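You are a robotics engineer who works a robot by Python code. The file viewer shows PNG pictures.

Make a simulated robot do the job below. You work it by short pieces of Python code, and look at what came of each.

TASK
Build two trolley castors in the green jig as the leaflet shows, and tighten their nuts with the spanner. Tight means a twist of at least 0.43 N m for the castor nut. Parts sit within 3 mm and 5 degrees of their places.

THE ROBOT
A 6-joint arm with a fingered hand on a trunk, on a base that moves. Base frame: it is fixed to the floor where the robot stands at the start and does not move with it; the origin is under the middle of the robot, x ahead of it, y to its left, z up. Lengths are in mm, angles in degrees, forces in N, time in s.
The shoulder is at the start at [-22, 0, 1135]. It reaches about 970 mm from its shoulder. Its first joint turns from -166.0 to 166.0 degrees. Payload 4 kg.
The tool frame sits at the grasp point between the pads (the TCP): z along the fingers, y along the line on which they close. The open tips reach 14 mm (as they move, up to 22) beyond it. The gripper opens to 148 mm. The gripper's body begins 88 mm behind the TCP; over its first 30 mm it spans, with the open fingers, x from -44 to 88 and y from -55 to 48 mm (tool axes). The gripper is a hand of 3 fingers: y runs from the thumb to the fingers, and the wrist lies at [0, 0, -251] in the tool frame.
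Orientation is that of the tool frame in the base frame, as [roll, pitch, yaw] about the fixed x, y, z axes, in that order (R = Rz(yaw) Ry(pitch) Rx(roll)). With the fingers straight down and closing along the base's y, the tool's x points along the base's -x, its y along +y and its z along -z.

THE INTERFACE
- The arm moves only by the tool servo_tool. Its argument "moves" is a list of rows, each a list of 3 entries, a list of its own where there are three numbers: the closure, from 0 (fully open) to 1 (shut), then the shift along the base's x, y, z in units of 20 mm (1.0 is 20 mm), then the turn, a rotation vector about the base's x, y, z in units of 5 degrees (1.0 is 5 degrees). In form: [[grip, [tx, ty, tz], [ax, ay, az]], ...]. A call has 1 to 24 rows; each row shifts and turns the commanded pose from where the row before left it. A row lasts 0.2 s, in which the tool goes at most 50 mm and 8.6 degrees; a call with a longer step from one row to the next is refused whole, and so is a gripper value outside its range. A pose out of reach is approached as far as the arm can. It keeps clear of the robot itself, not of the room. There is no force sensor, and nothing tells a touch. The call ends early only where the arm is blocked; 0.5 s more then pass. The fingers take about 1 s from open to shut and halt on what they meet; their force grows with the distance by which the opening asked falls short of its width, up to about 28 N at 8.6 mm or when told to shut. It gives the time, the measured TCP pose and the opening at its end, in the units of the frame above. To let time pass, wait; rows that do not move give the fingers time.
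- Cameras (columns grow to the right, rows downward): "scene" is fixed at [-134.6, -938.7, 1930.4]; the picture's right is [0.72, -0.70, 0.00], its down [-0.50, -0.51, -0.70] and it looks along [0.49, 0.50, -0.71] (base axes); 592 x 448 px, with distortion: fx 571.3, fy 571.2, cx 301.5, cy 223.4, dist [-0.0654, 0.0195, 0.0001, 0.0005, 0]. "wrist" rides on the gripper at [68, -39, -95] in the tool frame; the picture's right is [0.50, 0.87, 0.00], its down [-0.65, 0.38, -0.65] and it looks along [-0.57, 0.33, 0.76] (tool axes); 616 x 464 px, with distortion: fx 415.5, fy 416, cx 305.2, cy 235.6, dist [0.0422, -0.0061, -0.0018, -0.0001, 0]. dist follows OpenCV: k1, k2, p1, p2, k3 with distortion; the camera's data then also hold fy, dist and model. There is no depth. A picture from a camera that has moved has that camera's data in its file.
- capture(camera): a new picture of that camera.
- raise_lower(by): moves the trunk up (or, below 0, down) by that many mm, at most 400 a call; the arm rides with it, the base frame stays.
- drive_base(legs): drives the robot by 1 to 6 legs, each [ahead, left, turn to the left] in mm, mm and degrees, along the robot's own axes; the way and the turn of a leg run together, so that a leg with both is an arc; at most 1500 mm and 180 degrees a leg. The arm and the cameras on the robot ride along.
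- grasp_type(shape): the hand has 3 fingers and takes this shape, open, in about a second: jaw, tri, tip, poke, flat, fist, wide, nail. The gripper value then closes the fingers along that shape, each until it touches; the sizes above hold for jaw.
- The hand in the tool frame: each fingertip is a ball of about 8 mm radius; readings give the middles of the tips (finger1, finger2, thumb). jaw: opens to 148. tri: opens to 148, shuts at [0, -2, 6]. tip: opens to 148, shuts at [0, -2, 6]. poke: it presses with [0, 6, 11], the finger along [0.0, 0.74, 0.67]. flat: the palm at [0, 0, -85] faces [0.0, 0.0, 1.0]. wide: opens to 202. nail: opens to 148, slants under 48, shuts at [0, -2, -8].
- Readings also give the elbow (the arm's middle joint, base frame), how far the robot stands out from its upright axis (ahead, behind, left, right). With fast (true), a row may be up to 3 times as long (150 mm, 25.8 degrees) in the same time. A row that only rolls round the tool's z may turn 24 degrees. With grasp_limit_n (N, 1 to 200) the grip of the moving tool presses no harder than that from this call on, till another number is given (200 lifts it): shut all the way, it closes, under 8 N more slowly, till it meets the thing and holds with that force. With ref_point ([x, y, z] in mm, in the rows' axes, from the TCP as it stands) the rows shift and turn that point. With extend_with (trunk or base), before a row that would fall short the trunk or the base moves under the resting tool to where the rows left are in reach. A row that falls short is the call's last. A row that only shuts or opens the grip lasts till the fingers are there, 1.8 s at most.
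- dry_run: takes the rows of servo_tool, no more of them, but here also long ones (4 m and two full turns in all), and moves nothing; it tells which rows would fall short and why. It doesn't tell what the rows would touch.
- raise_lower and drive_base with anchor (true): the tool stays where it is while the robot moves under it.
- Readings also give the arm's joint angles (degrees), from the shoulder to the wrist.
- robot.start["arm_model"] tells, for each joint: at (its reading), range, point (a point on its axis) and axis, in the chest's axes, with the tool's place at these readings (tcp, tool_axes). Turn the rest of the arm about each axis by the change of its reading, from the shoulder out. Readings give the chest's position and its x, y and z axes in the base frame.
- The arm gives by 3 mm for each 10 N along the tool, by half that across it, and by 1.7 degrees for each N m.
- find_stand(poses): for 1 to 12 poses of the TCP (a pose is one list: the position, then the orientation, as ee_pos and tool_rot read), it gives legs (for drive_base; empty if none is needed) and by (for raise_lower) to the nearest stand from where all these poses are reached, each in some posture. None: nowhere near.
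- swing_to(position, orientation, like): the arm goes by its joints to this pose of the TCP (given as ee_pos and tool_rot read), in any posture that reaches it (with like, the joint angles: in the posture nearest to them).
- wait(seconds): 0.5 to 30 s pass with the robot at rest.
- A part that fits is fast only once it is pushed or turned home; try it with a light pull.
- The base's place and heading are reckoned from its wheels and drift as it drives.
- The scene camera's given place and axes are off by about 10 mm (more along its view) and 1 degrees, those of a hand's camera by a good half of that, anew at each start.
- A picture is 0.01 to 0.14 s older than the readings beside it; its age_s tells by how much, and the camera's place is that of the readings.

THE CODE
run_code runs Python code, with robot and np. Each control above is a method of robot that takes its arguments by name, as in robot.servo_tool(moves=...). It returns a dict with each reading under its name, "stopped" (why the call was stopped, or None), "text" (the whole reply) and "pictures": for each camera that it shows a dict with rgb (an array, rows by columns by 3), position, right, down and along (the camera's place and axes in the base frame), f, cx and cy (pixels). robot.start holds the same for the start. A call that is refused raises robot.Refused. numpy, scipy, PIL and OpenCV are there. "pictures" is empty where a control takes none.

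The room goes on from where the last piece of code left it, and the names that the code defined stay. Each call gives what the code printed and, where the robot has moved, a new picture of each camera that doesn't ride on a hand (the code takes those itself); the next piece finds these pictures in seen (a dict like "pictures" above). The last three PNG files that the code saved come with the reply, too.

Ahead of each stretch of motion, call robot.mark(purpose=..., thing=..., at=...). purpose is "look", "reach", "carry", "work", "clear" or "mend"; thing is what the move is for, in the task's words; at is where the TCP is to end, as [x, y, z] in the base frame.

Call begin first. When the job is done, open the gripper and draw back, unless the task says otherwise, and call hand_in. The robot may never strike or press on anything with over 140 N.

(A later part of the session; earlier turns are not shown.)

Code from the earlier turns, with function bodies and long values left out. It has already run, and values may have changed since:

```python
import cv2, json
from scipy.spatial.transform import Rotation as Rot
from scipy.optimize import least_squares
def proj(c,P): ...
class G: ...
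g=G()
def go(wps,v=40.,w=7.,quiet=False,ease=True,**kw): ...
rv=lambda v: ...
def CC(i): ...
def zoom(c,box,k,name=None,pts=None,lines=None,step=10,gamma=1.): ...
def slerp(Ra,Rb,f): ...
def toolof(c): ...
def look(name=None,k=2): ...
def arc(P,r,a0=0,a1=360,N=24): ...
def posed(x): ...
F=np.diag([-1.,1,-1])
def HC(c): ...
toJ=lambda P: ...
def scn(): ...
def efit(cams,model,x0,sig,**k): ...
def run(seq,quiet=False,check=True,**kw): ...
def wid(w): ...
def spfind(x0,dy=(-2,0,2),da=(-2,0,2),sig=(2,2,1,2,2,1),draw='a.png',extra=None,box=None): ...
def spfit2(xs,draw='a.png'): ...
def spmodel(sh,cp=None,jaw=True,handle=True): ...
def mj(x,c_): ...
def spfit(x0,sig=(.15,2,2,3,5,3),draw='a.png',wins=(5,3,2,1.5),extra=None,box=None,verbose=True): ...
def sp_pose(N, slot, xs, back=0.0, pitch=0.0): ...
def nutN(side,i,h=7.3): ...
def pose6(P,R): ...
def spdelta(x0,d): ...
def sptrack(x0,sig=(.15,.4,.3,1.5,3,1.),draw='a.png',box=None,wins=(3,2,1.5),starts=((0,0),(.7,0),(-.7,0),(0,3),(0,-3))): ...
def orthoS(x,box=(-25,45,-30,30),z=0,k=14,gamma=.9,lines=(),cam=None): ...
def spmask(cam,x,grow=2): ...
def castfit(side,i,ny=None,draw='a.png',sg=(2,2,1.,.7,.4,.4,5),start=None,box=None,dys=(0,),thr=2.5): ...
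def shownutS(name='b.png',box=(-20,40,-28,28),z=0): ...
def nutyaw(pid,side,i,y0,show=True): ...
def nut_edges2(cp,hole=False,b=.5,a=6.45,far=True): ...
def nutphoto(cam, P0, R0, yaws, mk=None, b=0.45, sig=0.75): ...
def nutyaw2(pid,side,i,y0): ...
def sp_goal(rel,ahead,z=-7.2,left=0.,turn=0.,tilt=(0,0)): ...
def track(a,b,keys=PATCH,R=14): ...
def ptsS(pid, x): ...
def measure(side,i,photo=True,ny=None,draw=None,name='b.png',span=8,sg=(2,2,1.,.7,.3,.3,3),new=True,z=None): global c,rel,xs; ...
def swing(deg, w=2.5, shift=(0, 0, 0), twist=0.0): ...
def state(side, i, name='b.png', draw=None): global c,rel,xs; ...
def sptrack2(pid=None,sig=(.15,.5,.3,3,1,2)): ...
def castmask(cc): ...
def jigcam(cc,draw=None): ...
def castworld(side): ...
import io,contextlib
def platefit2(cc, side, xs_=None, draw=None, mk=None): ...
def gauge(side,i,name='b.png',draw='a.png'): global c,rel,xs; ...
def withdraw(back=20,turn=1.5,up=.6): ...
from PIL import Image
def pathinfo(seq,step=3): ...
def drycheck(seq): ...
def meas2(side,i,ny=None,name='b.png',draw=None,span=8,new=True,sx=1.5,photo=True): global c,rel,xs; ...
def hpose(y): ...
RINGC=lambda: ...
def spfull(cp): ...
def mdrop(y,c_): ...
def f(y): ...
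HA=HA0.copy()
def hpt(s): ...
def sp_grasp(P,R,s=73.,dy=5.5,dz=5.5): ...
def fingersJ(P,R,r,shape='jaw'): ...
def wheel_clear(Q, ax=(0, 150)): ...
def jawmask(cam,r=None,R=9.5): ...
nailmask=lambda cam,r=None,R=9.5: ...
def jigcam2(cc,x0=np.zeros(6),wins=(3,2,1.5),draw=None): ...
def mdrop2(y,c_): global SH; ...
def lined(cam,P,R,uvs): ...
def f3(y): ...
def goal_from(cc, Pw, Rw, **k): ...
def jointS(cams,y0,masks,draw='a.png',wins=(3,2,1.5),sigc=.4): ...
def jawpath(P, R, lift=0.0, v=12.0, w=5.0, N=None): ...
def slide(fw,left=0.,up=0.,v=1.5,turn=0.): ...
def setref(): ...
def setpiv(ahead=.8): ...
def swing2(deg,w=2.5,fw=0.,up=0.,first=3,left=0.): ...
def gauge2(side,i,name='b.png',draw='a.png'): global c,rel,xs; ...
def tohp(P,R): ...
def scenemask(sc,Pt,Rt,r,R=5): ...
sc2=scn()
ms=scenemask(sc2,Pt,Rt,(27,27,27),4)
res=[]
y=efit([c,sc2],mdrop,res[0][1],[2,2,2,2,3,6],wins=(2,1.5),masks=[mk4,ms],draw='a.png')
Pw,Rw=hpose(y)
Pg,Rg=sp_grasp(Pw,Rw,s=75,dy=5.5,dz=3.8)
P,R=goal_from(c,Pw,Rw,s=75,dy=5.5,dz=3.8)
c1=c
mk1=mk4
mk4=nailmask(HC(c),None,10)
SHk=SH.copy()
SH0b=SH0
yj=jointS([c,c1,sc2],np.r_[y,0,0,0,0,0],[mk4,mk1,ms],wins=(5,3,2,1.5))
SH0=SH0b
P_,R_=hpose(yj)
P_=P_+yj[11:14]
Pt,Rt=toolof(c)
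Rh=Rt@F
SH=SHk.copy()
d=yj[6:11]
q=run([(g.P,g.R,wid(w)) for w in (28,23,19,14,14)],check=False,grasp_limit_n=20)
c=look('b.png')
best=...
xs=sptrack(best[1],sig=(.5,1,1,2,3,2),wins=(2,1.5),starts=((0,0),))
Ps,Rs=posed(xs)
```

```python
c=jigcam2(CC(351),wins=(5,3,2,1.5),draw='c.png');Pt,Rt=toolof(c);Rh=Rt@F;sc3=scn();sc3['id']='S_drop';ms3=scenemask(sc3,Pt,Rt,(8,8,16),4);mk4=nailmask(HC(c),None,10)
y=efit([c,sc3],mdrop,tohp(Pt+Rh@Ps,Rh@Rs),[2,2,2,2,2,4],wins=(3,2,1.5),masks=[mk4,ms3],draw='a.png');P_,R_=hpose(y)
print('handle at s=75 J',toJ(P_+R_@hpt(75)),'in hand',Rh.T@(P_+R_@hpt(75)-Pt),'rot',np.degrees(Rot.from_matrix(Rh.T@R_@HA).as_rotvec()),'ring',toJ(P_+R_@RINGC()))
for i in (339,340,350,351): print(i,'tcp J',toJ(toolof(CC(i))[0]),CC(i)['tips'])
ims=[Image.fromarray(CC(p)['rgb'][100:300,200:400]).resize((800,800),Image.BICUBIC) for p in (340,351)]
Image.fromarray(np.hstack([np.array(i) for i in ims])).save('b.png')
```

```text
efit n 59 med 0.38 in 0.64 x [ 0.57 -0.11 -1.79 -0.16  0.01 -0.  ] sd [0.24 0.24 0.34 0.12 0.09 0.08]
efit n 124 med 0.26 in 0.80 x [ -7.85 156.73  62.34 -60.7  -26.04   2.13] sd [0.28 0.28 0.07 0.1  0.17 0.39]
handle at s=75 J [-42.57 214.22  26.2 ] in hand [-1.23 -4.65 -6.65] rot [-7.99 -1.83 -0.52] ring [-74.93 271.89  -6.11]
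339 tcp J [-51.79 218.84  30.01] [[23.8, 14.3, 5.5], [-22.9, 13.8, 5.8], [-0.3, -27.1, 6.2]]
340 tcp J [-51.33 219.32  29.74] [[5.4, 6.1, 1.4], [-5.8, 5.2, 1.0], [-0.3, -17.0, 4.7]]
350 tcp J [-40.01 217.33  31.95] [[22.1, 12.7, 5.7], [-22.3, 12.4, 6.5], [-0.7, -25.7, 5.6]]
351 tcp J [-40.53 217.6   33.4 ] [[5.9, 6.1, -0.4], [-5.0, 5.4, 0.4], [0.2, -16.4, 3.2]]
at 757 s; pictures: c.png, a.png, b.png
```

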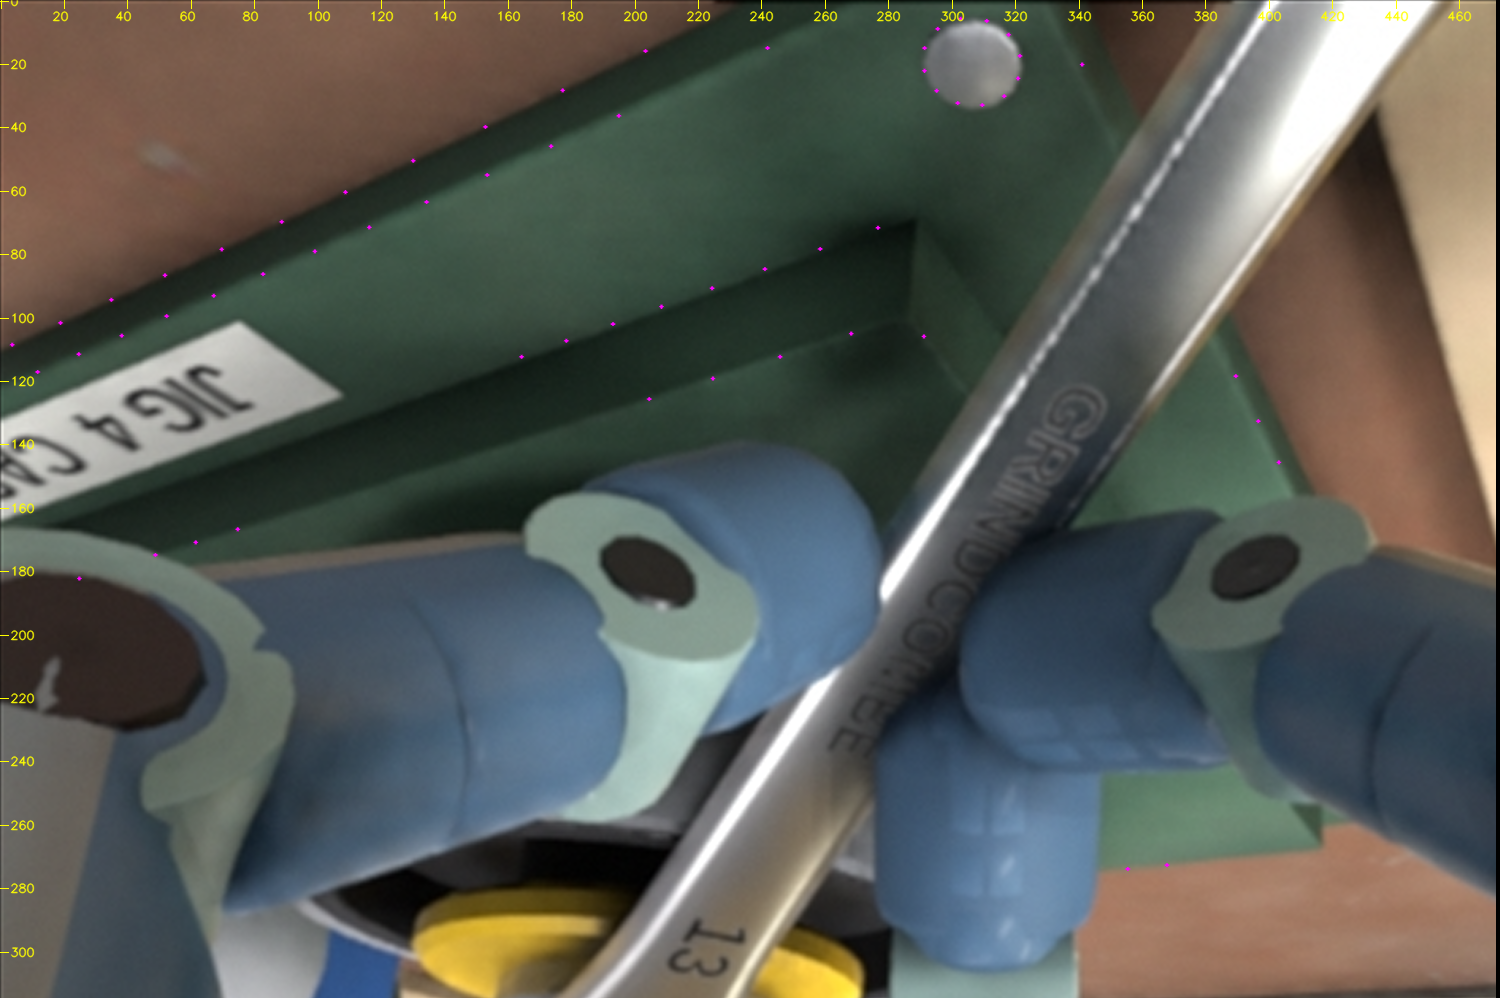

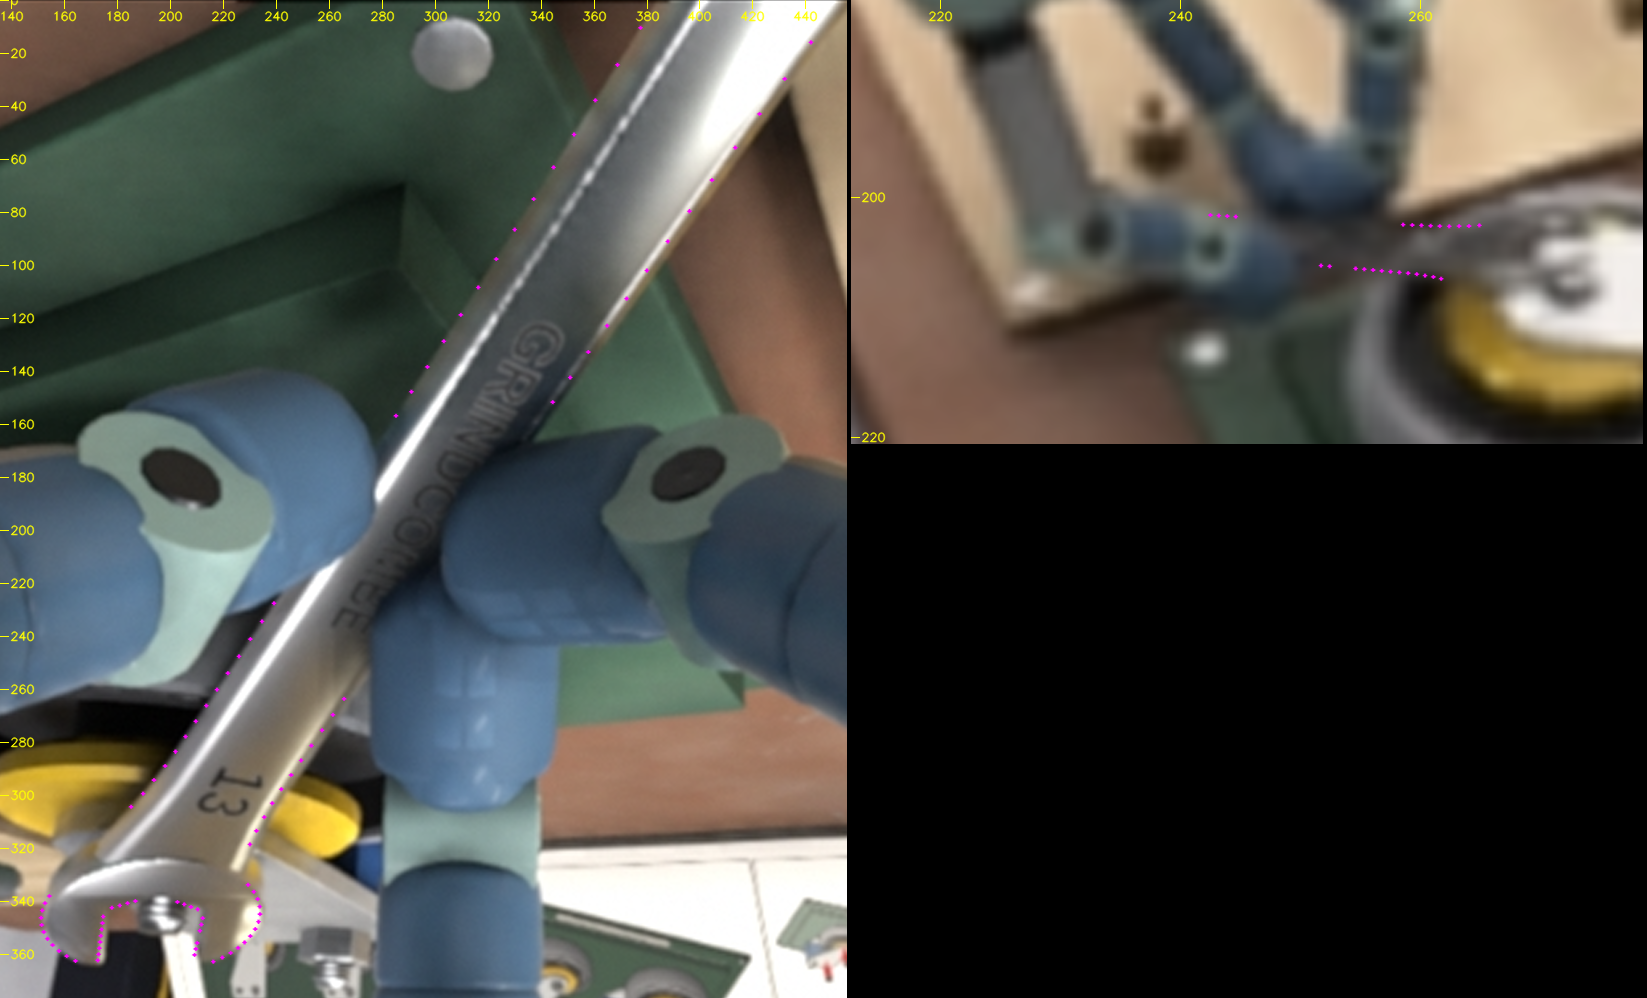

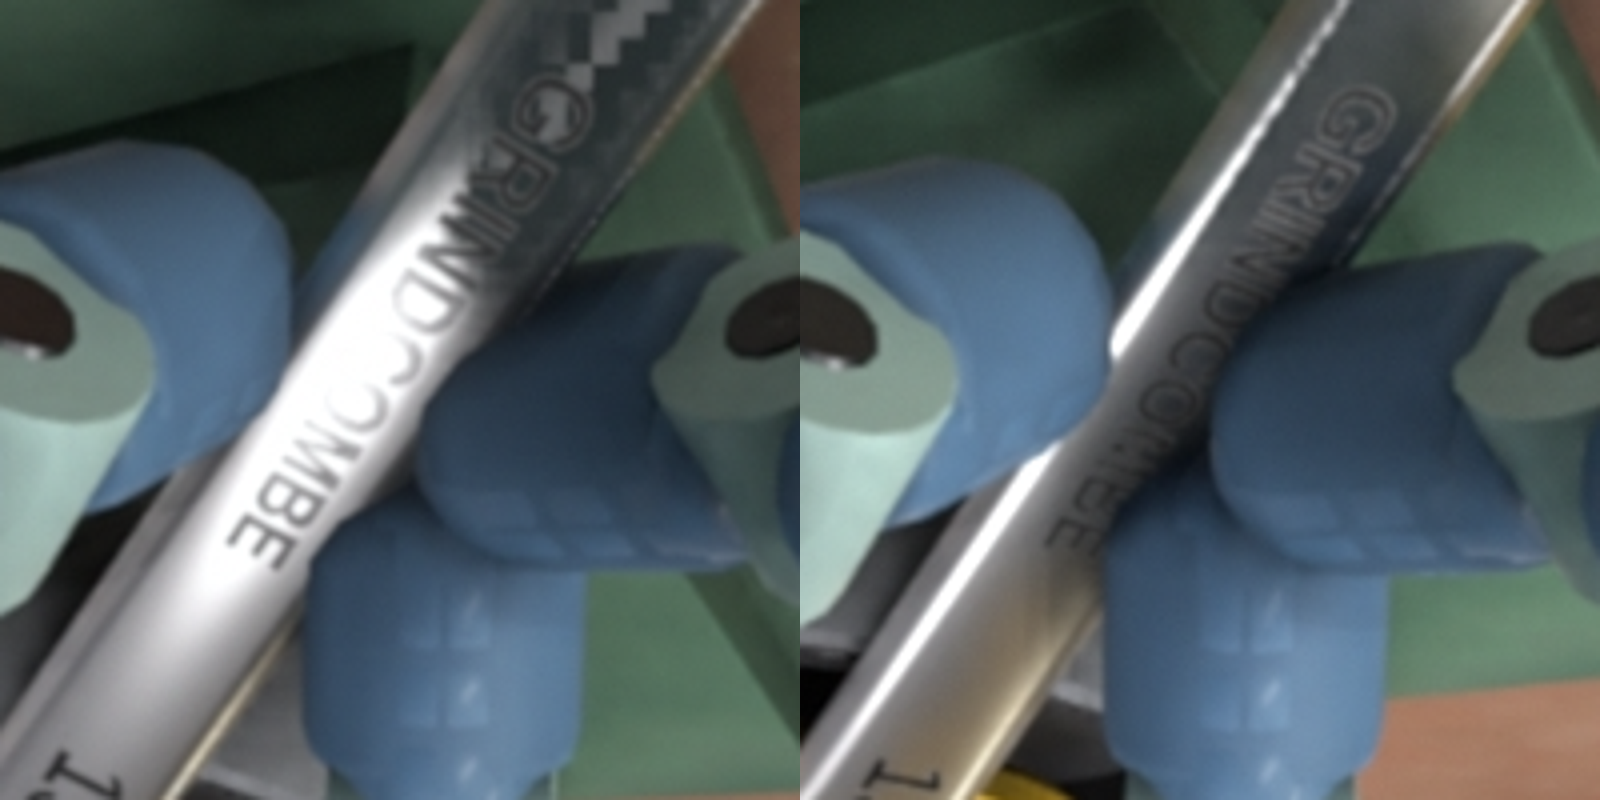

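```python
def rectS(pid,x,k=5,s0=14,s1=112,h=6.,zt=-.75):
    cam=HC(CC(pid));P,R=posed(x);ss=np.arange(s0,s1,1/k);ts=np.arange(-h,h+1e-6,1/k);S_,T_=np.meshgrid(ss,ts)
    Q=np.array([SH[2],0,zt])-S_.reshape(-1,1)*HA[:,0]+(-1.9+T_.reshape(-1,1))*HA[:,1]
    uv=proj(cam,P+Q@R.T).reshape(*S_.shape,2).astype(np.float32);gi=cv2.cvtColor(cam['rgb'],cv2.COLOR_RGB2GRAY).astype(np.float32)
    return cv2.remap(gi,uv[...,0],uv[...,1],cv2.INTER_CUBIC)
poses={339:np.array([74.52,-2.55,-1.94,15.73,0.42,0.17]),340:np.array([72.91,-4.37,0.57,15.51,10.87,-0.25]),350:np.array([74.55,-4.01,-0.08,16.17,1.28,-0.26]),351:pose6(Rh.T@(P_-Pt),Rh.T@R_)}
Pt9,Rt9=toolof(CC(338));P9,R9=hpose([-13.71-.78*.93+.32*.37,160.46-.78*.37-.32*.93,56.64-.71,304.25,-22.01,6.93]);poses[338]=pose6((Rt9@F).T@(P9-Pt9),(Rt9@F).T@R9)
Pt9,Rt9=toolof(CC(349));P9,R9=hpose(g.drop);poses[349]=pose6((Rt9@F).T@(P9-Pt9),(Rt9@F).T@R9)
im=np.vstack([rectS(p,poses[p],k=14) for p in (338,339,340,349,350,351)]);im=np.ascontiguousarray(im.clip(0,255).astype(np.uint8))
for s in range(20,112,10): im[:,int((s-14)*14)]=255
Image.fromarray(im).save('a.png')
```

```text
at 757 s; pictures: a.png
```

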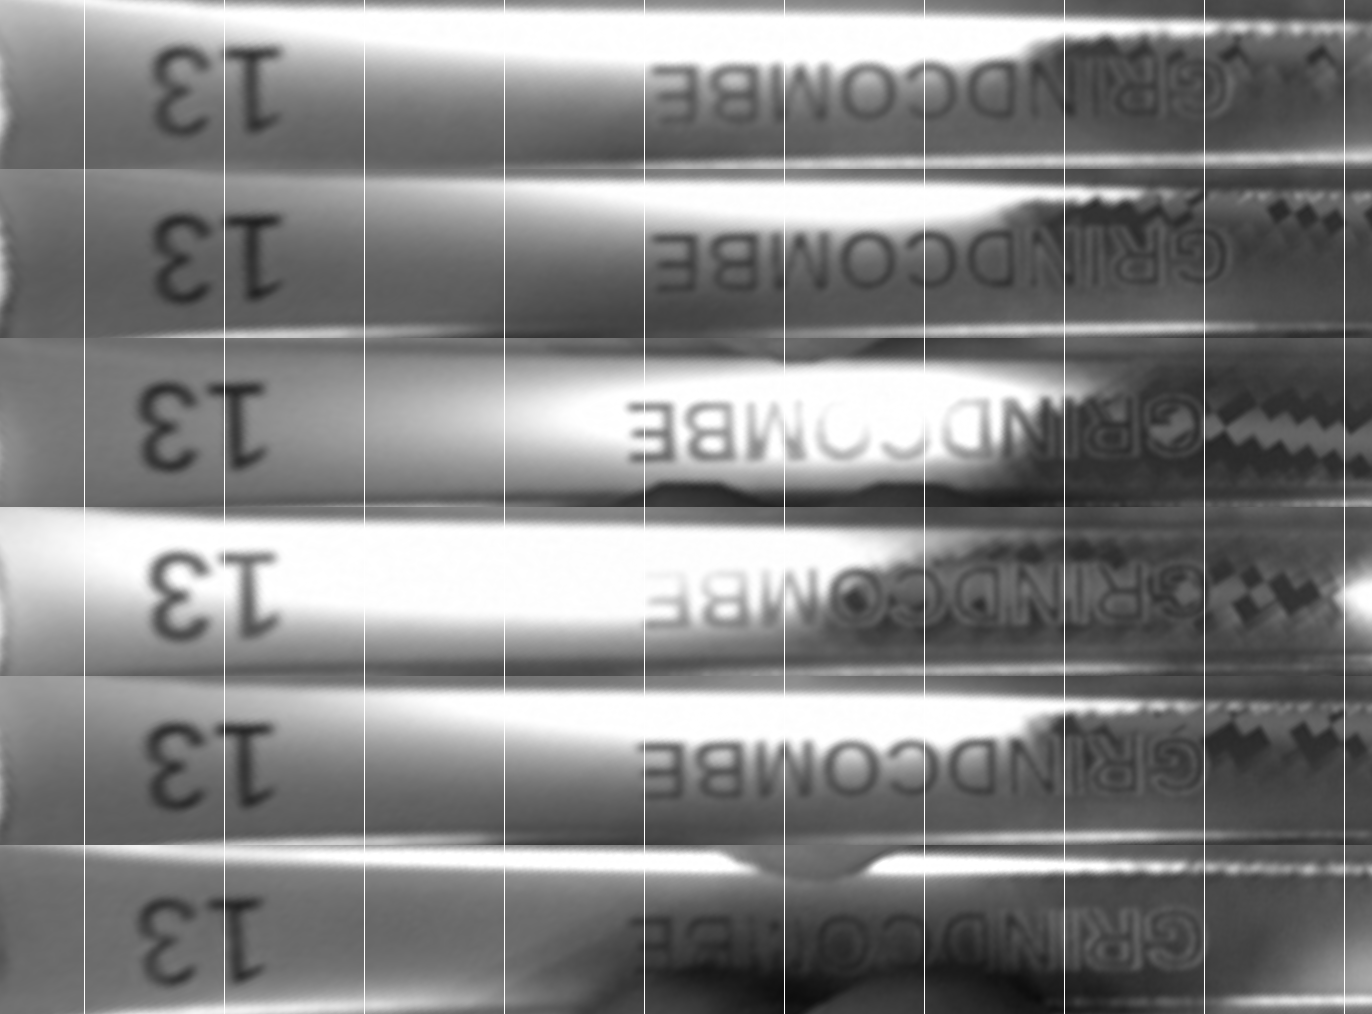

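```python
KR=5;REFL=[rectS(p,poses[p],k=KR) for p in (339,338)]
LET={'13':(23.5,35.5),'EB':(59.5,68.5),'MO':(68.5,78.5),'CD':(78.3,87.3),'NI':(87,93.5),'RG':(93,103)}
def hpf(a): a=np.sqrt(np.clip(a,0,255));return cv2.GaussianBlur(a,(0,0),1.)-cv2.GaussianBlur(a,(0,0),4.)
def lpt(s,t,zt=-.75): return np.array([SH[2],0,zt])-s*HA[:,0]+(-1.9+t)*HA[:,1]
def letterfit(pid,x,verbose=True,sig=(3,3,4,3,2.5,4),thr=.45,it=3):
    cam=HC(CC(pid));P0,R0=posed(x);JW=np.array([[9.3,6.65,0],[9.3,-6.65,0],[-3.6,6.65,0],[-3.6,-6.65,0],[-1.2,14.6,-.4],[-1.2,-14.6,-.4]]);Uj=proj(cam,P0+JW@R0.T);xc=x.copy();mk=nailmask(cam,CC(pid)['tips'] and np.hypot(*np.array(CC(pid)['tips'])[:,:2].T),8.)
    for _ in range(it):
        I=hpf(rectS(pid,xc,k=KR,s0=9,s1=117,h=8));P,R=posed(xc);M=[]
        for n,(a,b) in LET.items():
            hh=4 if n=='13' else 2.8;Tm=hpf(REFL[0])[int((6-hh)*KR):int((6+.4+hh)*KR),int((a-14)*KR):int((b-14)*KR)]
            W=I[int((8-hh-1.6)*KR):int((8+.4+hh+1.6)*KR),int((a-9-2.6)*KR):int((b-9+2.6)*KR)];m=cv2.matchTemplate(W,Tm,cv2.TM_CCOEFF_NORMED)
            j,i=np.unravel_index(m[1:-1,1:-1].argmax(),(m.shape[0]-2,m.shape[1]-2));j+=1;i+=1;sub=lambda p,q,r:(p-r)/(2*(p-2*q+r))
            ds=(i+sub(*m[j,i-1:i+2])+int((a-9-2.6)*KR)-int((a-14)*KR))/KR-5;dt=(j+sub(*m[j-1:j+2,i])+int((8-hh-1.6)*KR)-int((6-hh)*KR))/KR-2;s=(a+b)/2
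            if m[j,i]>thr: M.append((n,lpt(s,.2),proj(cam,P+R@lpt(s+ds,.2+dt))[0],m[j,i],ds,dt))
        def f(d):
            P,R=spdelta(x,d);r=[(proj(cam,P+R@q)[0]-u)/.3*min(1,sc_/.7)**2 for n,q,u,sc_,_,_ in M];return np.r_[np.concatenate(r+[[]]),(proj(cam,P+JW@R.T)-Uj).ravel()/.8,d/np.array(sig)]
        o=least_squares(f,np.zeros(6),loss='soft_l1');xc=pose6(*spdelta(x,o.x))
    P,R=posed(xc)
    if verbose: print(pid,'letters',[(n,round(s_,2),round(ds,2),round(dt,2)) for n,_,_,s_,ds,dt in M],'\n   change',o.x,'sd',np.sqrt(np.diag(np.linalg.inv(o.jac.T@o.jac))),'handle in hand',P+R@hpt(74),'yaw roll pitch',np.degrees(Rot.from_matrix(R@HA).as_rotvec())[[2,0,1]])
    return xc
PL={p:letterfit(p,poses[p]) for p in (338,339,340,349,350,351)}
for p in PL:
    Pt,Rt=toolof(CC(p));P,R=posed(PL[p]);print(p,'world: handle',toJ(Pt+Rt@F@(P+R@hpt(74))),'ring',toJ(Pt+Rt@F@(P+R@RINGC())),'jaw',toJ(Pt+Rt@F@P))
```

```text
338 letters [('13', np.float32(0.98), np.float64(-0.04), np.float64(0.02)), ('EB', np.float32(0.95), np.float64(-0.02), np.float64(-0.01)), ('MO', np.float32(0.93), np.float64(-0.01), np.float64(0.03)), ('CD', np.float32(0.79), np.float64(-0.01), np.float64(0.0)), ('NI', np.float32(0.74), np.float64(0.16), np.float64(0.03)), ('RG', np.float32(0.66), np.float64(-0.1), np.float64(-0.07))] 
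   change [-0.07  0.08  0.11 -0.07 -0.09  0.01] sd [0.36 0.22 0.73 0.14 0.97 0.4 ] handle in hand [ -0.89  -5.72 -34.44] yaw roll pitch [-1.44 -2.54  0.25]
339 letters [('13', np.float32(1.0), np.float64(0.0), np.float64(-0.0)), ('EB', np.float32(1.0), np.float64(-0.0), np.float64(0.0)), ('MO', np.float32(1.0), np.float64(0.0), np.float64(0.0)), ('CD', np.float32(1.0), np.float64(0.0), np.float64(0.0)), ('NI', np.float32(1.0), np.float64(-0.0), np.float64(-0.01)), ('RG', np.float32(1.0), np.float64(0.0), np.float64(0.0))] 
   change [ 0. -0. -0.  0.  0. -0.] sd [0.26 0.15 0.43 0.1  0.76 0.25] handle in hand [-0.67 -4.56 -4.66] yaw roll pitch [-0.16  0.42  0.17]
340 letters [('13', np.float32(0.98), np.float64(0.02), np.float64(-0.02)), ('EB', np.float32(0.87), np.float64(-0.02), np.float64(0.03)), ('MO', np.float32(0.51), np.float64(-0.01), np.float64(-0.07))] 
   change [ 0.97 -0.23  1.19  0.24 -0.15  1.41] sd [0.93 0.19 1.33 0.13 0.79 0.58] handle in hand [-1.31 -5.96 -1.8 ] yaw roll pitch [-0.02 10.72  1.17]
349 letters [('13', np.float32(0.95), np.float64(0.01), np.float64(-0.01)), ('EB', np.float32(0.56), np.float64(0.01), np.float64(0.06)), ('MO', np.float32(0.62), np.float64(0.02), np.float64(0.06)), ('CD', np.float32(0.48), np.float64(-0.04), np.float64(-0.31)), ('NI', np.float32(0.61), np.float64(-0.04), np.float64(-0.0))] 
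   change [ 1.63 -0.06 -1.74  0.17  0.11 -0.29] sd [0.36 0.1  0.78 0.1  0.86 0.44] handle in hand [ -1.15  -7.03 -12.73] yaw roll pitch [ 0.56 10.26 -5.56]
350 letters [('13', np.float32(0.99), np.float64(0.02), np.float64(-0.01)), ('EB', np.float32(0.95), np.float64(0.02), np.float64(-0.03)), ('MO', np.float32(0.9), np.float64(-0.0), np.float64(0.02)), ('CD', np.float32(0.78), np.float64(-0.05), np.float64(-0.01)), ('NI', np.float32(0.54), np.float64(1.81), np.float64(0.09)), ('RG', np.float32(0.51), np.float64(-0.18), np.float64(-0.01))] 
   change [ 1.82  0.46 -0.99 -0.07 -0.09  0.17] sd [0.49 0.22 0.73 0.14 0.78 0.36] handle in hand [ 1.22 -6.05 -4.37] yaw roll pitch [ 0.2   1.19 -0.09]
351 letters [('13', np.float32(0.95), np.float64(0.06), np.float64(0.23)), ('EB', np.float32(0.67), np.float64(-0.12), np.float64(0.03)), ('CD', np.float32(0.48), np.float64(-0.28), np.float64(-0.02)), ('NI', np.float32(0.66), np.float64(-0.39), np.float64(-1.21)), ('RG', np.float32(0.48), np.float64(-0.5), np.float64(-1.31))] 
   change [ 1.41 -0.51  0.54  0.92  0.22  1.04] sd [0.62 0.55 1.03 0.29 0.95 0.54] handle in hand [ 1.15 -5.11 -5.94] yaw roll pitch [ 0.32 -7.78 -0.73]
338 world: handle [-54.44 215.58  24.9 ] ring [-93.3  272.8   -3.04] jaw [-14.39 159.95  55.99]
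339 world: handle [-54.35 215.49  25.  ] ring [-93.29 272.64  -2.96] jaw [-14.23 159.93  56.12]
340 world: handle [-56.19 216.32  26.94] ring [-95.74 273.58   0.07] jaw [-15.99 160.36  57.24]
349 world: handle [-41.9  211.38  27.93] ring [-76.46 269.76  -3.1 ] jaw [ -6.27 154.6   62.16]
350 world: handle [-42.91 211.85  27.61] ring [-77.32 270.5   -3.06] jaw [ -7.45 154.77  61.52]
351 world: handle [-42.1  212.28  27.75] ring [-76.26 270.61  -3.82] jaw [ -6.45 155.69  62.27]
at 757 s; pictures: none, as the robot has not moved
```

```python
Rhc=g.R@F;P=g.P+Rhc@[0,-1.7,-1.0];R=rv(-2*Rhc[:,0])@g.R
robot.mark(purpose='mend',thing='regrip the spanner deeper',at=[float(v) for v in P])
run([(g.P,g.R,wid(24)),(.5*(g.P+P),slerp(g.R,R,.5),wid(31)),(P,R,wid(31))],check=False)
c=look('b.png')
def refit(x0,starts=((0,0,0),),draw='a.png'):
    global xs
    best=None
    for dy,dz,dr in starts:
        with contextlib.redirect_stdout(io.StringIO()): x=sptrack(pose6(*spdelta(x0,[0,dy,dz,0,dr,0])),sig=(1.,1.5,1.2,2,4,2),wins=(6,4,3,2,1.5),starts=((0,0),),draw=None)
        if best is None or g.score>best[0]: best=(g.score,x)
    with contextlib.redirect_stdout(io.StringIO()): x=sptrack(best[1],sig=(.7,1,1,2,3,2),wins=(2,1.5),starts=((0,0),),draw=draw)
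    xs=letterfit(c['id'],x);Pt,Rt=toolof(c);P,R=posed(xs);print('world: handle',toJ(Pt+Rt@F@(P+R@hpt(74))),'ring',toJ(Pt+Rt@F@(P+R@RINGC())),'jaw',toJ(Pt+Rt@F@P),'tips',g.last['fingertips'])
refit(PL[350],[(dy,1,dr) for dy in (0,2,4) for dr in (-4,3)])
```

```text
t 758.4 pos [535.0, -25.2, 901.4] psi -79.6 err [-0.15 -0.9  -1.07] [ 0.03 -0.04 -0.45] w 30.8 stop None q [-52.6, 20.8, 0.0, 142.9, -67.9, 33.4, 85.4]
pic 352 tcp [537.16 -26.44 900.22] off [ 2.01 -2.14 -2.25] rot [ 0.08 -0.03 -0.43] tips [24.2 24.6 24. ] [6.3 5.9 6.1]
352 letters [('13', np.float32(0.95), np.float64(-0.01), np.float64(0.25)), ('EB', np.float32(0.63), np.float64(-0.03), np.float64(0.1)), ('MO', np.float32(0.48), np.float64(-0.12), np.float64(0.19)), ('CD', np.float32(0.53), np.float64(-0.11), np.float64(0.12)), ('NI', np.float32(0.66), np.float64(0.01), np.float64(-1.17))] 
   change [ 0.38  0.06  0.77  0.16 -0.12  0.72] sd [0.82 0.55 1.15 0.25 0.85 0.52] handle in hand [-0.45 -3.39 -4.39] yaw roll pitch [ 1.08 -5.89 -0.25]
world: handle [-41.06 211.39  26.97] ring [-76.38 269.5   -3.7 ] jaw [ -4.25 155.    60.59] tips [[20.6, 12.7, 6.3], [-21.3, 12.3, 5.9], [0.0, -24.0, 6.1]]
at 758 s; pictures: scene, b.png, a.png
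```

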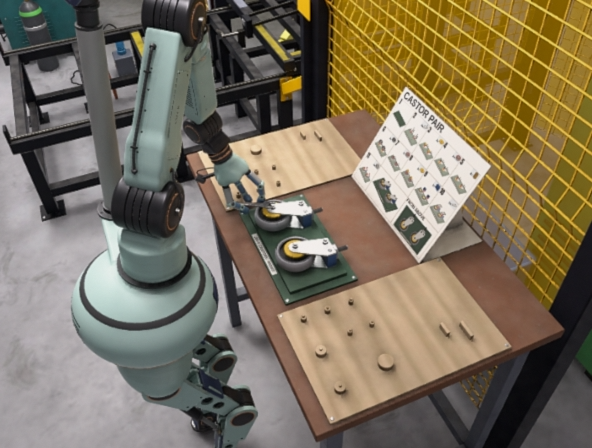

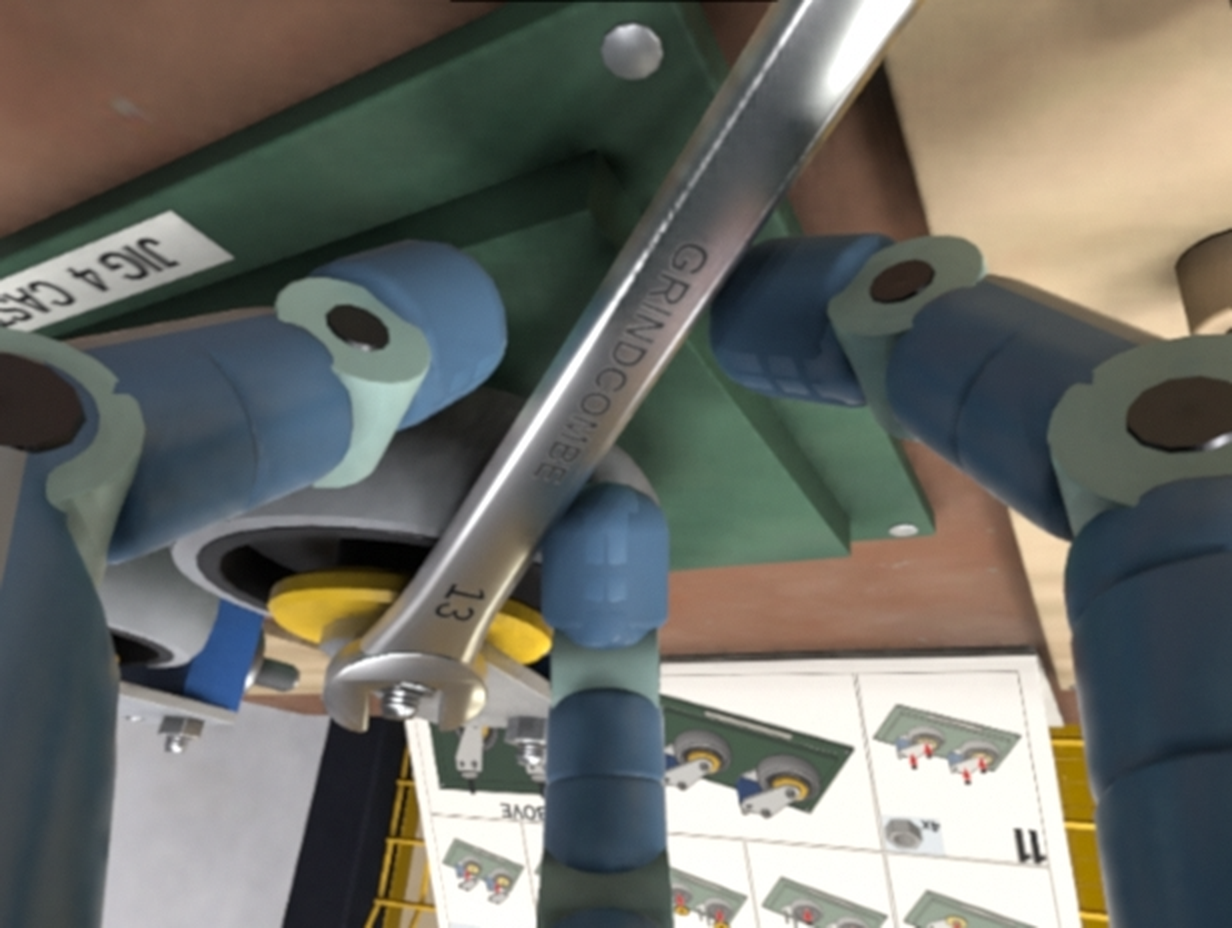

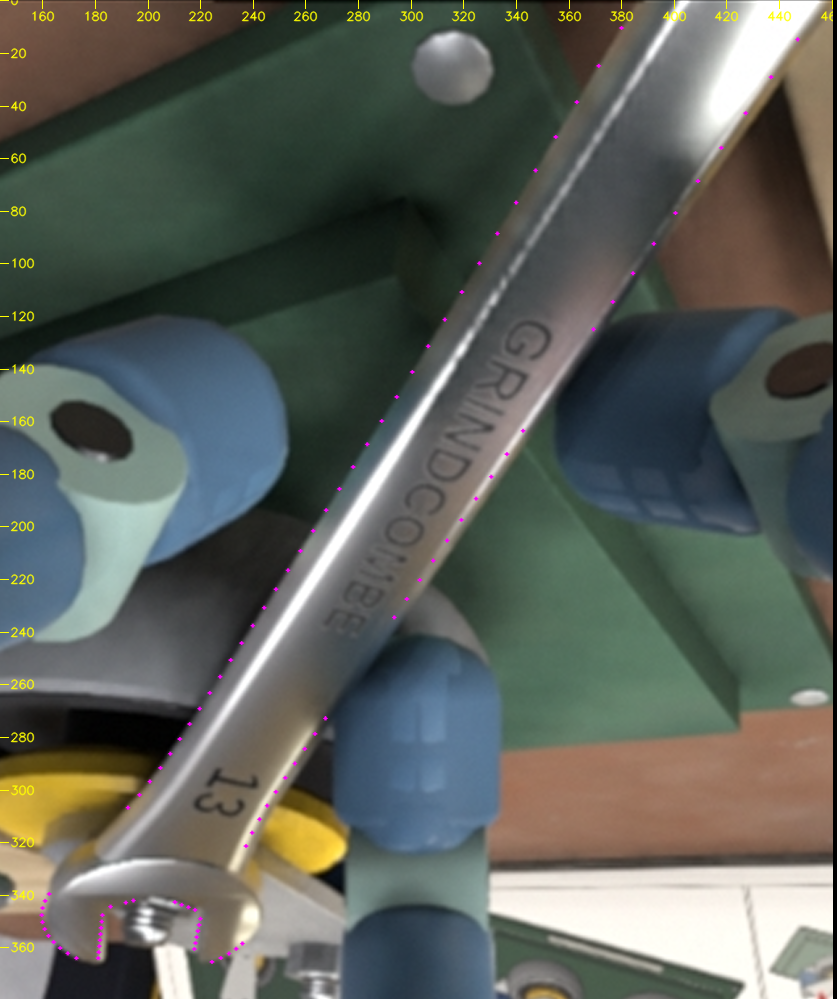

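```python
c=jigcam2(CC(352),wins=(5,3,2,1.5));Pt,Rt=toolof(c);Ps,Rs=posed(xs);Pw,Rw=Pt+Rt@F@Ps,Rt@F@Rs;print('world handle',toJ(Pw+Rw@hpt(74)),'ring',toJ(Pw+Rw@RINGC()),tohp(Pw,Rw))
Rh2=Rw@HA@rv([-3,0,0]);Pg=Pw+Rw@hpt(74.5)+Rh2@[0,4.4,3.3];Rg=Rh2@F
print([(Q[0].round(),round(wheel_clear(Q).min()-8,1)) for Q in fingersJ(Pg,Rg,24)])
e=np.array([1.2,-1.2,-1.9]) if False else Pt-g.P
P=Pg-e;R=Rg@Rt.T@g.R;print(P-g.P,e)
go([(P,R,g.grip)],v=2,w=3.5)
c=look('b.png');Pt,Rt=toolof(c);xs=pose6((Rt@F).T@(Pw-Pt),(Rt@F).T@Rw);refit(xs,[(0,0,0),(1.5,0,0),(-1.5,0,0)])
c=jigcam2(c,wins=(5,3,2,1.5));Pt,Rt=toolof(c);print('by the jig: handle in hand',(Rt@F).T@(Pw+Rw@hpt(74)-Pt))
```

```text
efit n 83 med 0.41 in 0.70 x [-0.08  2.17 -0.48 -0.18  0.12 -0.07] sd [0.13 0.25 0.28 0.09 0.08 0.04]
world handle [-42.05 213.06  26.63] ring [-77.32 271.1   -4.23] [ -5.27 156.76  60.44 -58.71 -24.44   1.26]
[(array([-37., 237.,  15.]), np.float64(36.7)), (array([-18., 205.,  32.]), np.float64(-0.5)), (array([-59., 202.,  25.]), np.float64(20.7))]
[ 1.61  0.56 -1.89] [ 1.72 -0.21 -2.6 ]
t 759.5 pos [537.4, -25.3, 899.0] psi -80.1 err [ 0.64 -1.56 -1.58] [ 0.04 -0.28  0.02] w 30.2 stop None q [-50.6, 23.2, 0.0, 136.3, -50.0, 37.4, 65.6]
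pic 353 tcp [538.15 -24.4  898.46] off [ 1.39 -0.66 -2.12] rot [ 0.1  -0.21 -0.06] tips [23.35 22.21 24.  ] [6.  5.7 6.1]
353 letters [('13', np.float32(0.97), np.float64(-0.08), np.float64(0.06)), ('EB', np.float32(0.97), np.float64(-0.0), np.float64(0.04)), ('MO', np.float32(0.89), np.float64(-0.02), np.float64(-0.02)), ('CD', np.float32(0.84), np.float64(0.03), np.float64(-0.01)), ('NI', np.float32(0.74), np.float64(0.05), np.float64(-0.02)), ('RG', np.float32(0.77), np.float64(-0.04), np.float64(0.02))] 
   change [ 2.19  0.13  0.24  0.28 -0.2   1.27] sd [0.3  0.14 0.5  0.11 0.91 0.29] handle in hand [-0.49 -4.79 -2.95] yaw roll pitch [0.32 3.35 0.77]
world: handle [-43.02 213.22  27.01] ring [-79.21 271.31  -2.68] jaw [ -5.36 156.83  59.68] tips [[20.8, 10.6, 6.0], [-19.3, 11.0, 5.7], [0.0, -24.0, 6.1]]
efit n 98 med 0.21 in 0.79 x [-0.57  1.34 -0.54 -0.26 -0.3  -0.17] sd [0.14 0.24 0.27 0.08 0.08 0.04]
by the jig: handle in hand [ 0.83 -3.66 -4.03]
at 759 s; pictures: scene, b.png, a.png
```

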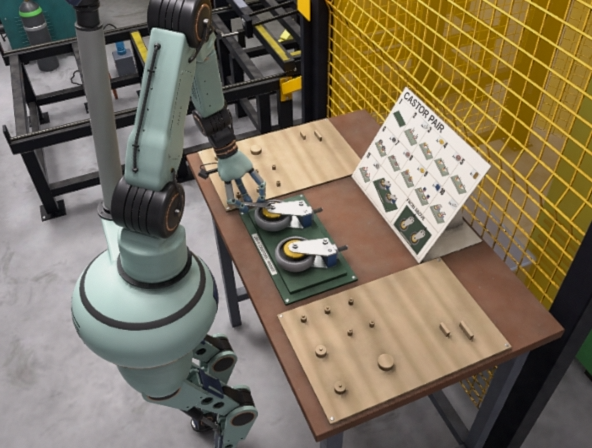

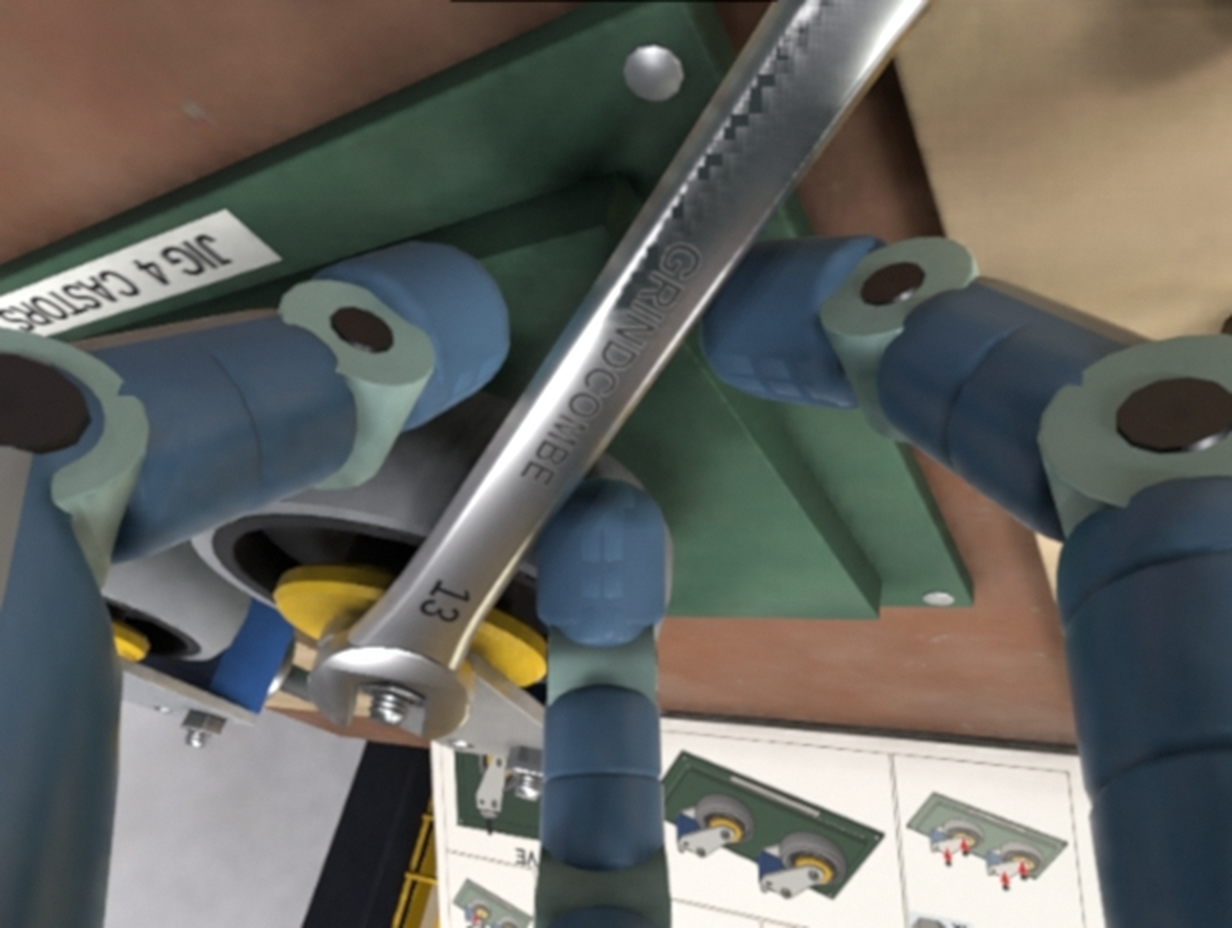

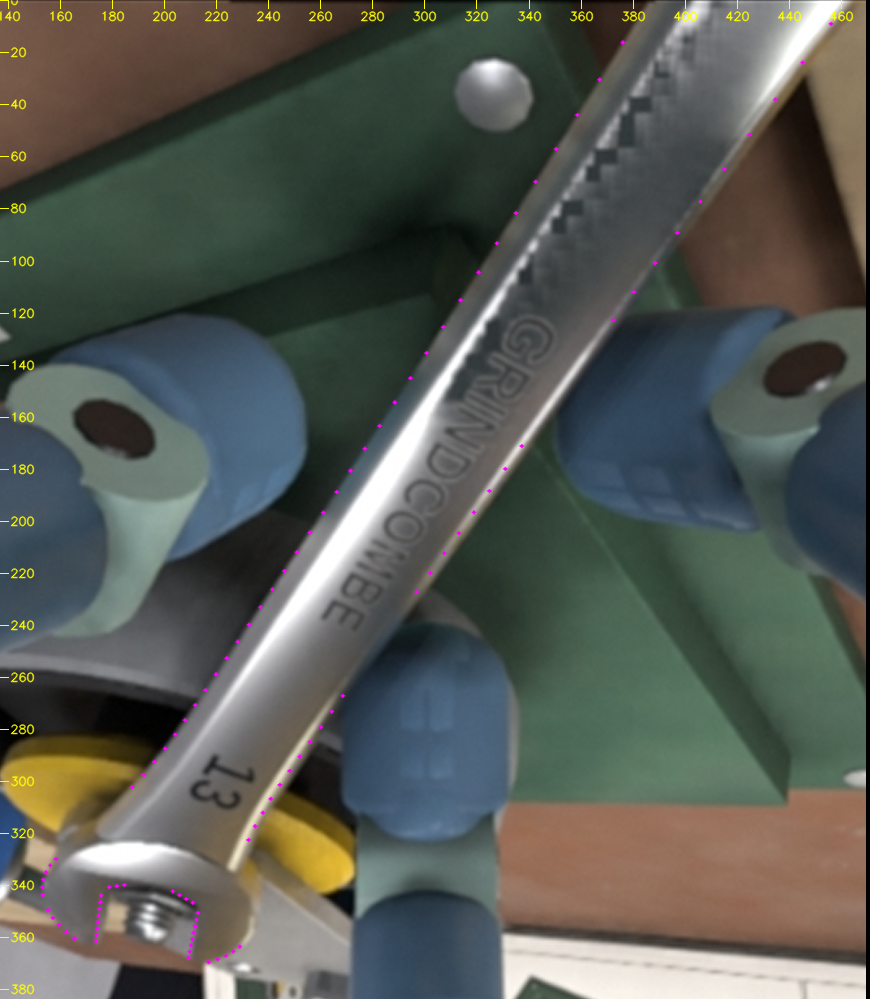

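```python
g.xs0=xs.copy()
q=run([(g.P,g.R,wid(w)) for w in (26,22,18.5)],check=False,grasp_limit_n=20)
c=look('b.png');refit(g.xs0,[(0,dz,dr) for dz,dr in ((0,0),(1,6),(2,12),(3,20),(-2,-8),(3,30))])
```

```text
t 760.8 pos [537.6, -25.4, 898.9] psi -80.1 err [ 0.84 -1.66 -1.68] [ 0.05 -0.37  0.06] w 16.3 stop None q [-50.6, 23.2, 0.0, 136.3, -50.1, 37.4, 65.7]
pic 354 tcp [538.33 -24.49 898.41] off [ 1.57 -0.74 -2.17] rot [ 0.11 -0.28 -0.05] tips [6.71 5.91 8.14] [ 1.5 -0.3  1.3]
354 letters [] 
   change [0. 0. 0. 0. 0. 0.] sd [1.44 1.39 1.85 1.03 0.95 1.19] handle in hand [ 1.89 -4.21 -2.61] yaw roll pitch [ 1.93 -2.24  3.41]
world: handle [-41.26 211.78  28.22] ring [-79.71 270.     1.82] jaw [ -0.99 155.28  57.4 ] tips [[6.4, 2.0, 1.5], [-5.9, 0.3, -0.3], [0.8, -8.1, 1.3]]
at 761 s; pictures: scene, b.png, a.png
```

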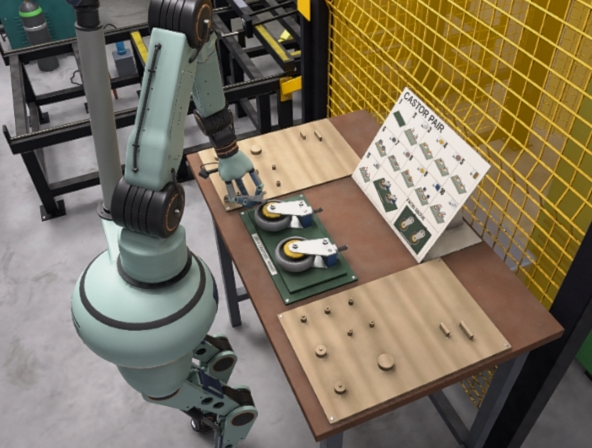

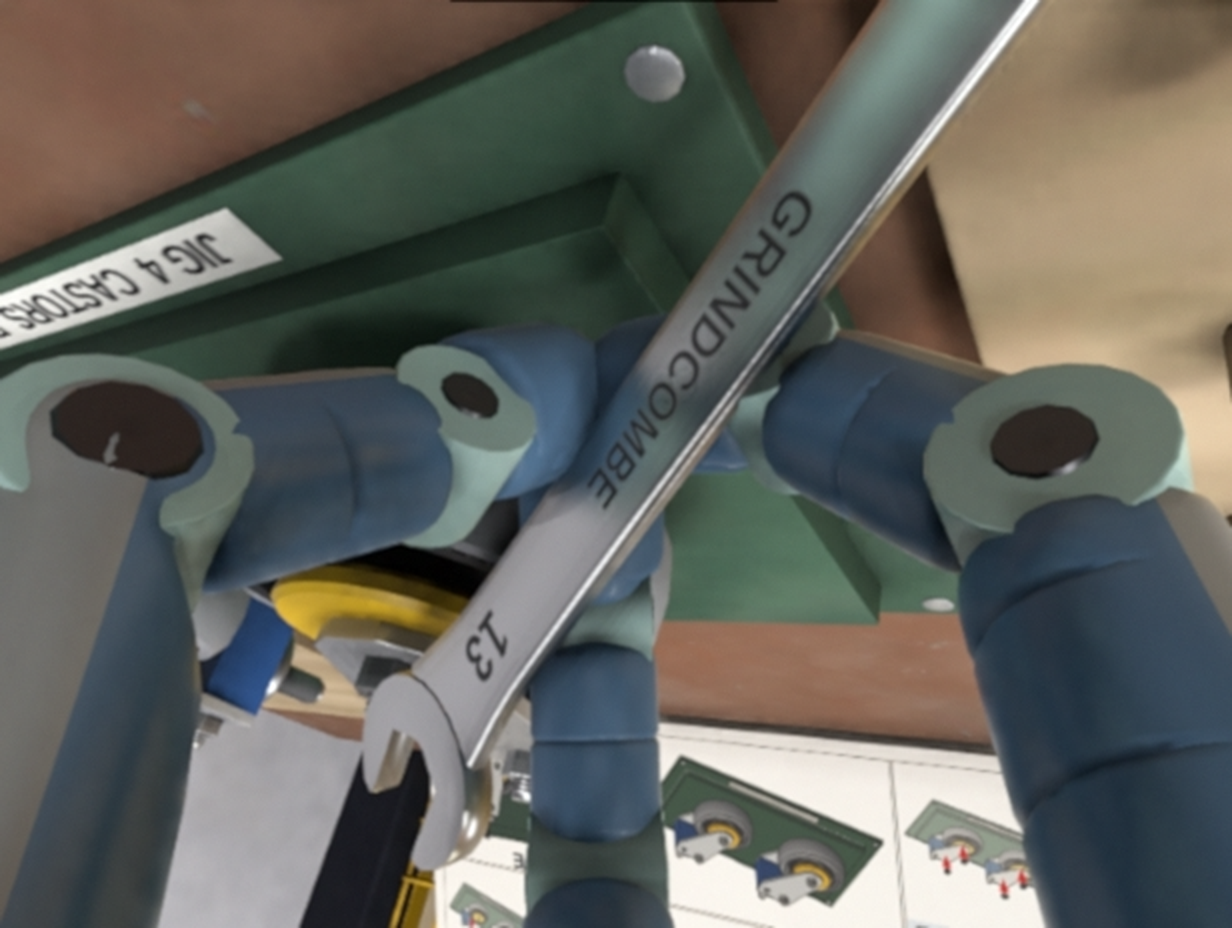

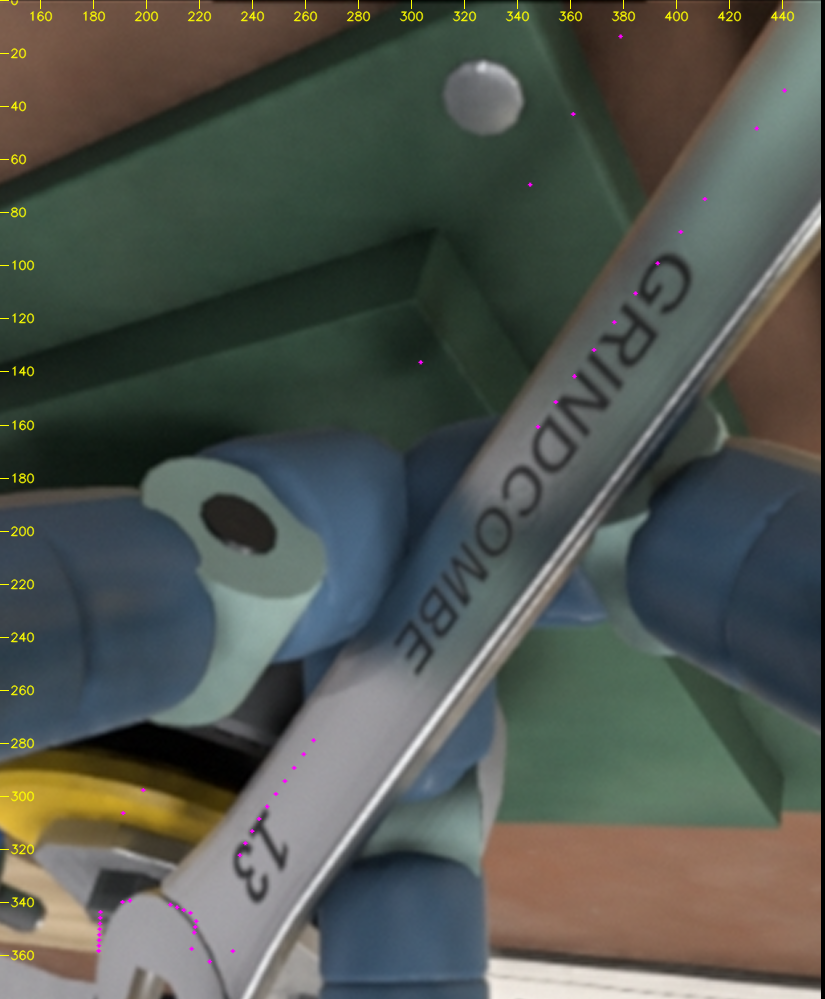

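```python
c=jigcam2(CC(354),g.dp[353],wins=(3,2,1.5));cam=HC(c)
pp={'tipR':((9.3,-6.65,0),(188,396)),'tipL':((9.3,6.65,0),(210,432)),'cR':((-3.6,-6.65,0),(197,366)),'13':(lpt(29.5,.3),(243,324)),'E':(lpt(61.3,.6),(301,247)),'G':(lpt(99.7,.3),(397,107))}
def f(d):
    P,R=spdelta(g.xs0,d);return np.concatenate([proj(cam,P+R@np.array(q))[0]-uv for q,uv in pp.values()])
o=least_squares(f,[0,3,15,0,40,0]);print(o.x,o.fun.round(1));x=pose6(*spdelta(g.xs0,o.x))
Pt,Rt=toolof(c);P,R=posed(x);Pw,Rw=Pt+Rt@F@P,Rt@F@R;print('in hand',P+R@hpt(74),'world',tohp(Pw,Rw),'handle',toJ(Pw+Rw@hpt(74)),'ring',toJ(Pw+Rw@RINGC()))
sc3=scn();p,T=spfull(Rw.T@(c['position']-Pw));zoom(c,(150,0,540,464),2,'a.png',pts=proj(c,Pw+p@Rw.T),step=40);zoom(sc3,(205,165,300,225),14,'b.png',pts=proj(sc3,Pw+np.vstack([p[::4],arc(RINGC(),10.3,N=12)[0]])@Rw.T));
```

```text
efit n 78 med 0.22 in 0.82 x [-0.13  0.63 -0.93 -0.19  0.06 -0.1 ] sd [0.22 0.19 0.36 0.14 0.07 0.07]
[-14.28   5.5   14.79   3.33  52.22  -3.74] [-0.1  1.4 -1.7 -3.6  0.2  1.3  2.   1.7 -0.3  0.1 -0.2 -0.7]
in hand [-14.59  -0.26  12.25] world [-14.64 177.68  72.95 -56.86 -28.32  53.5 ] handle [-49.05 232.24  34.16] ring [-84.96 287.23  -1.23]
at 761 s; pictures: a.png, b.png
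```

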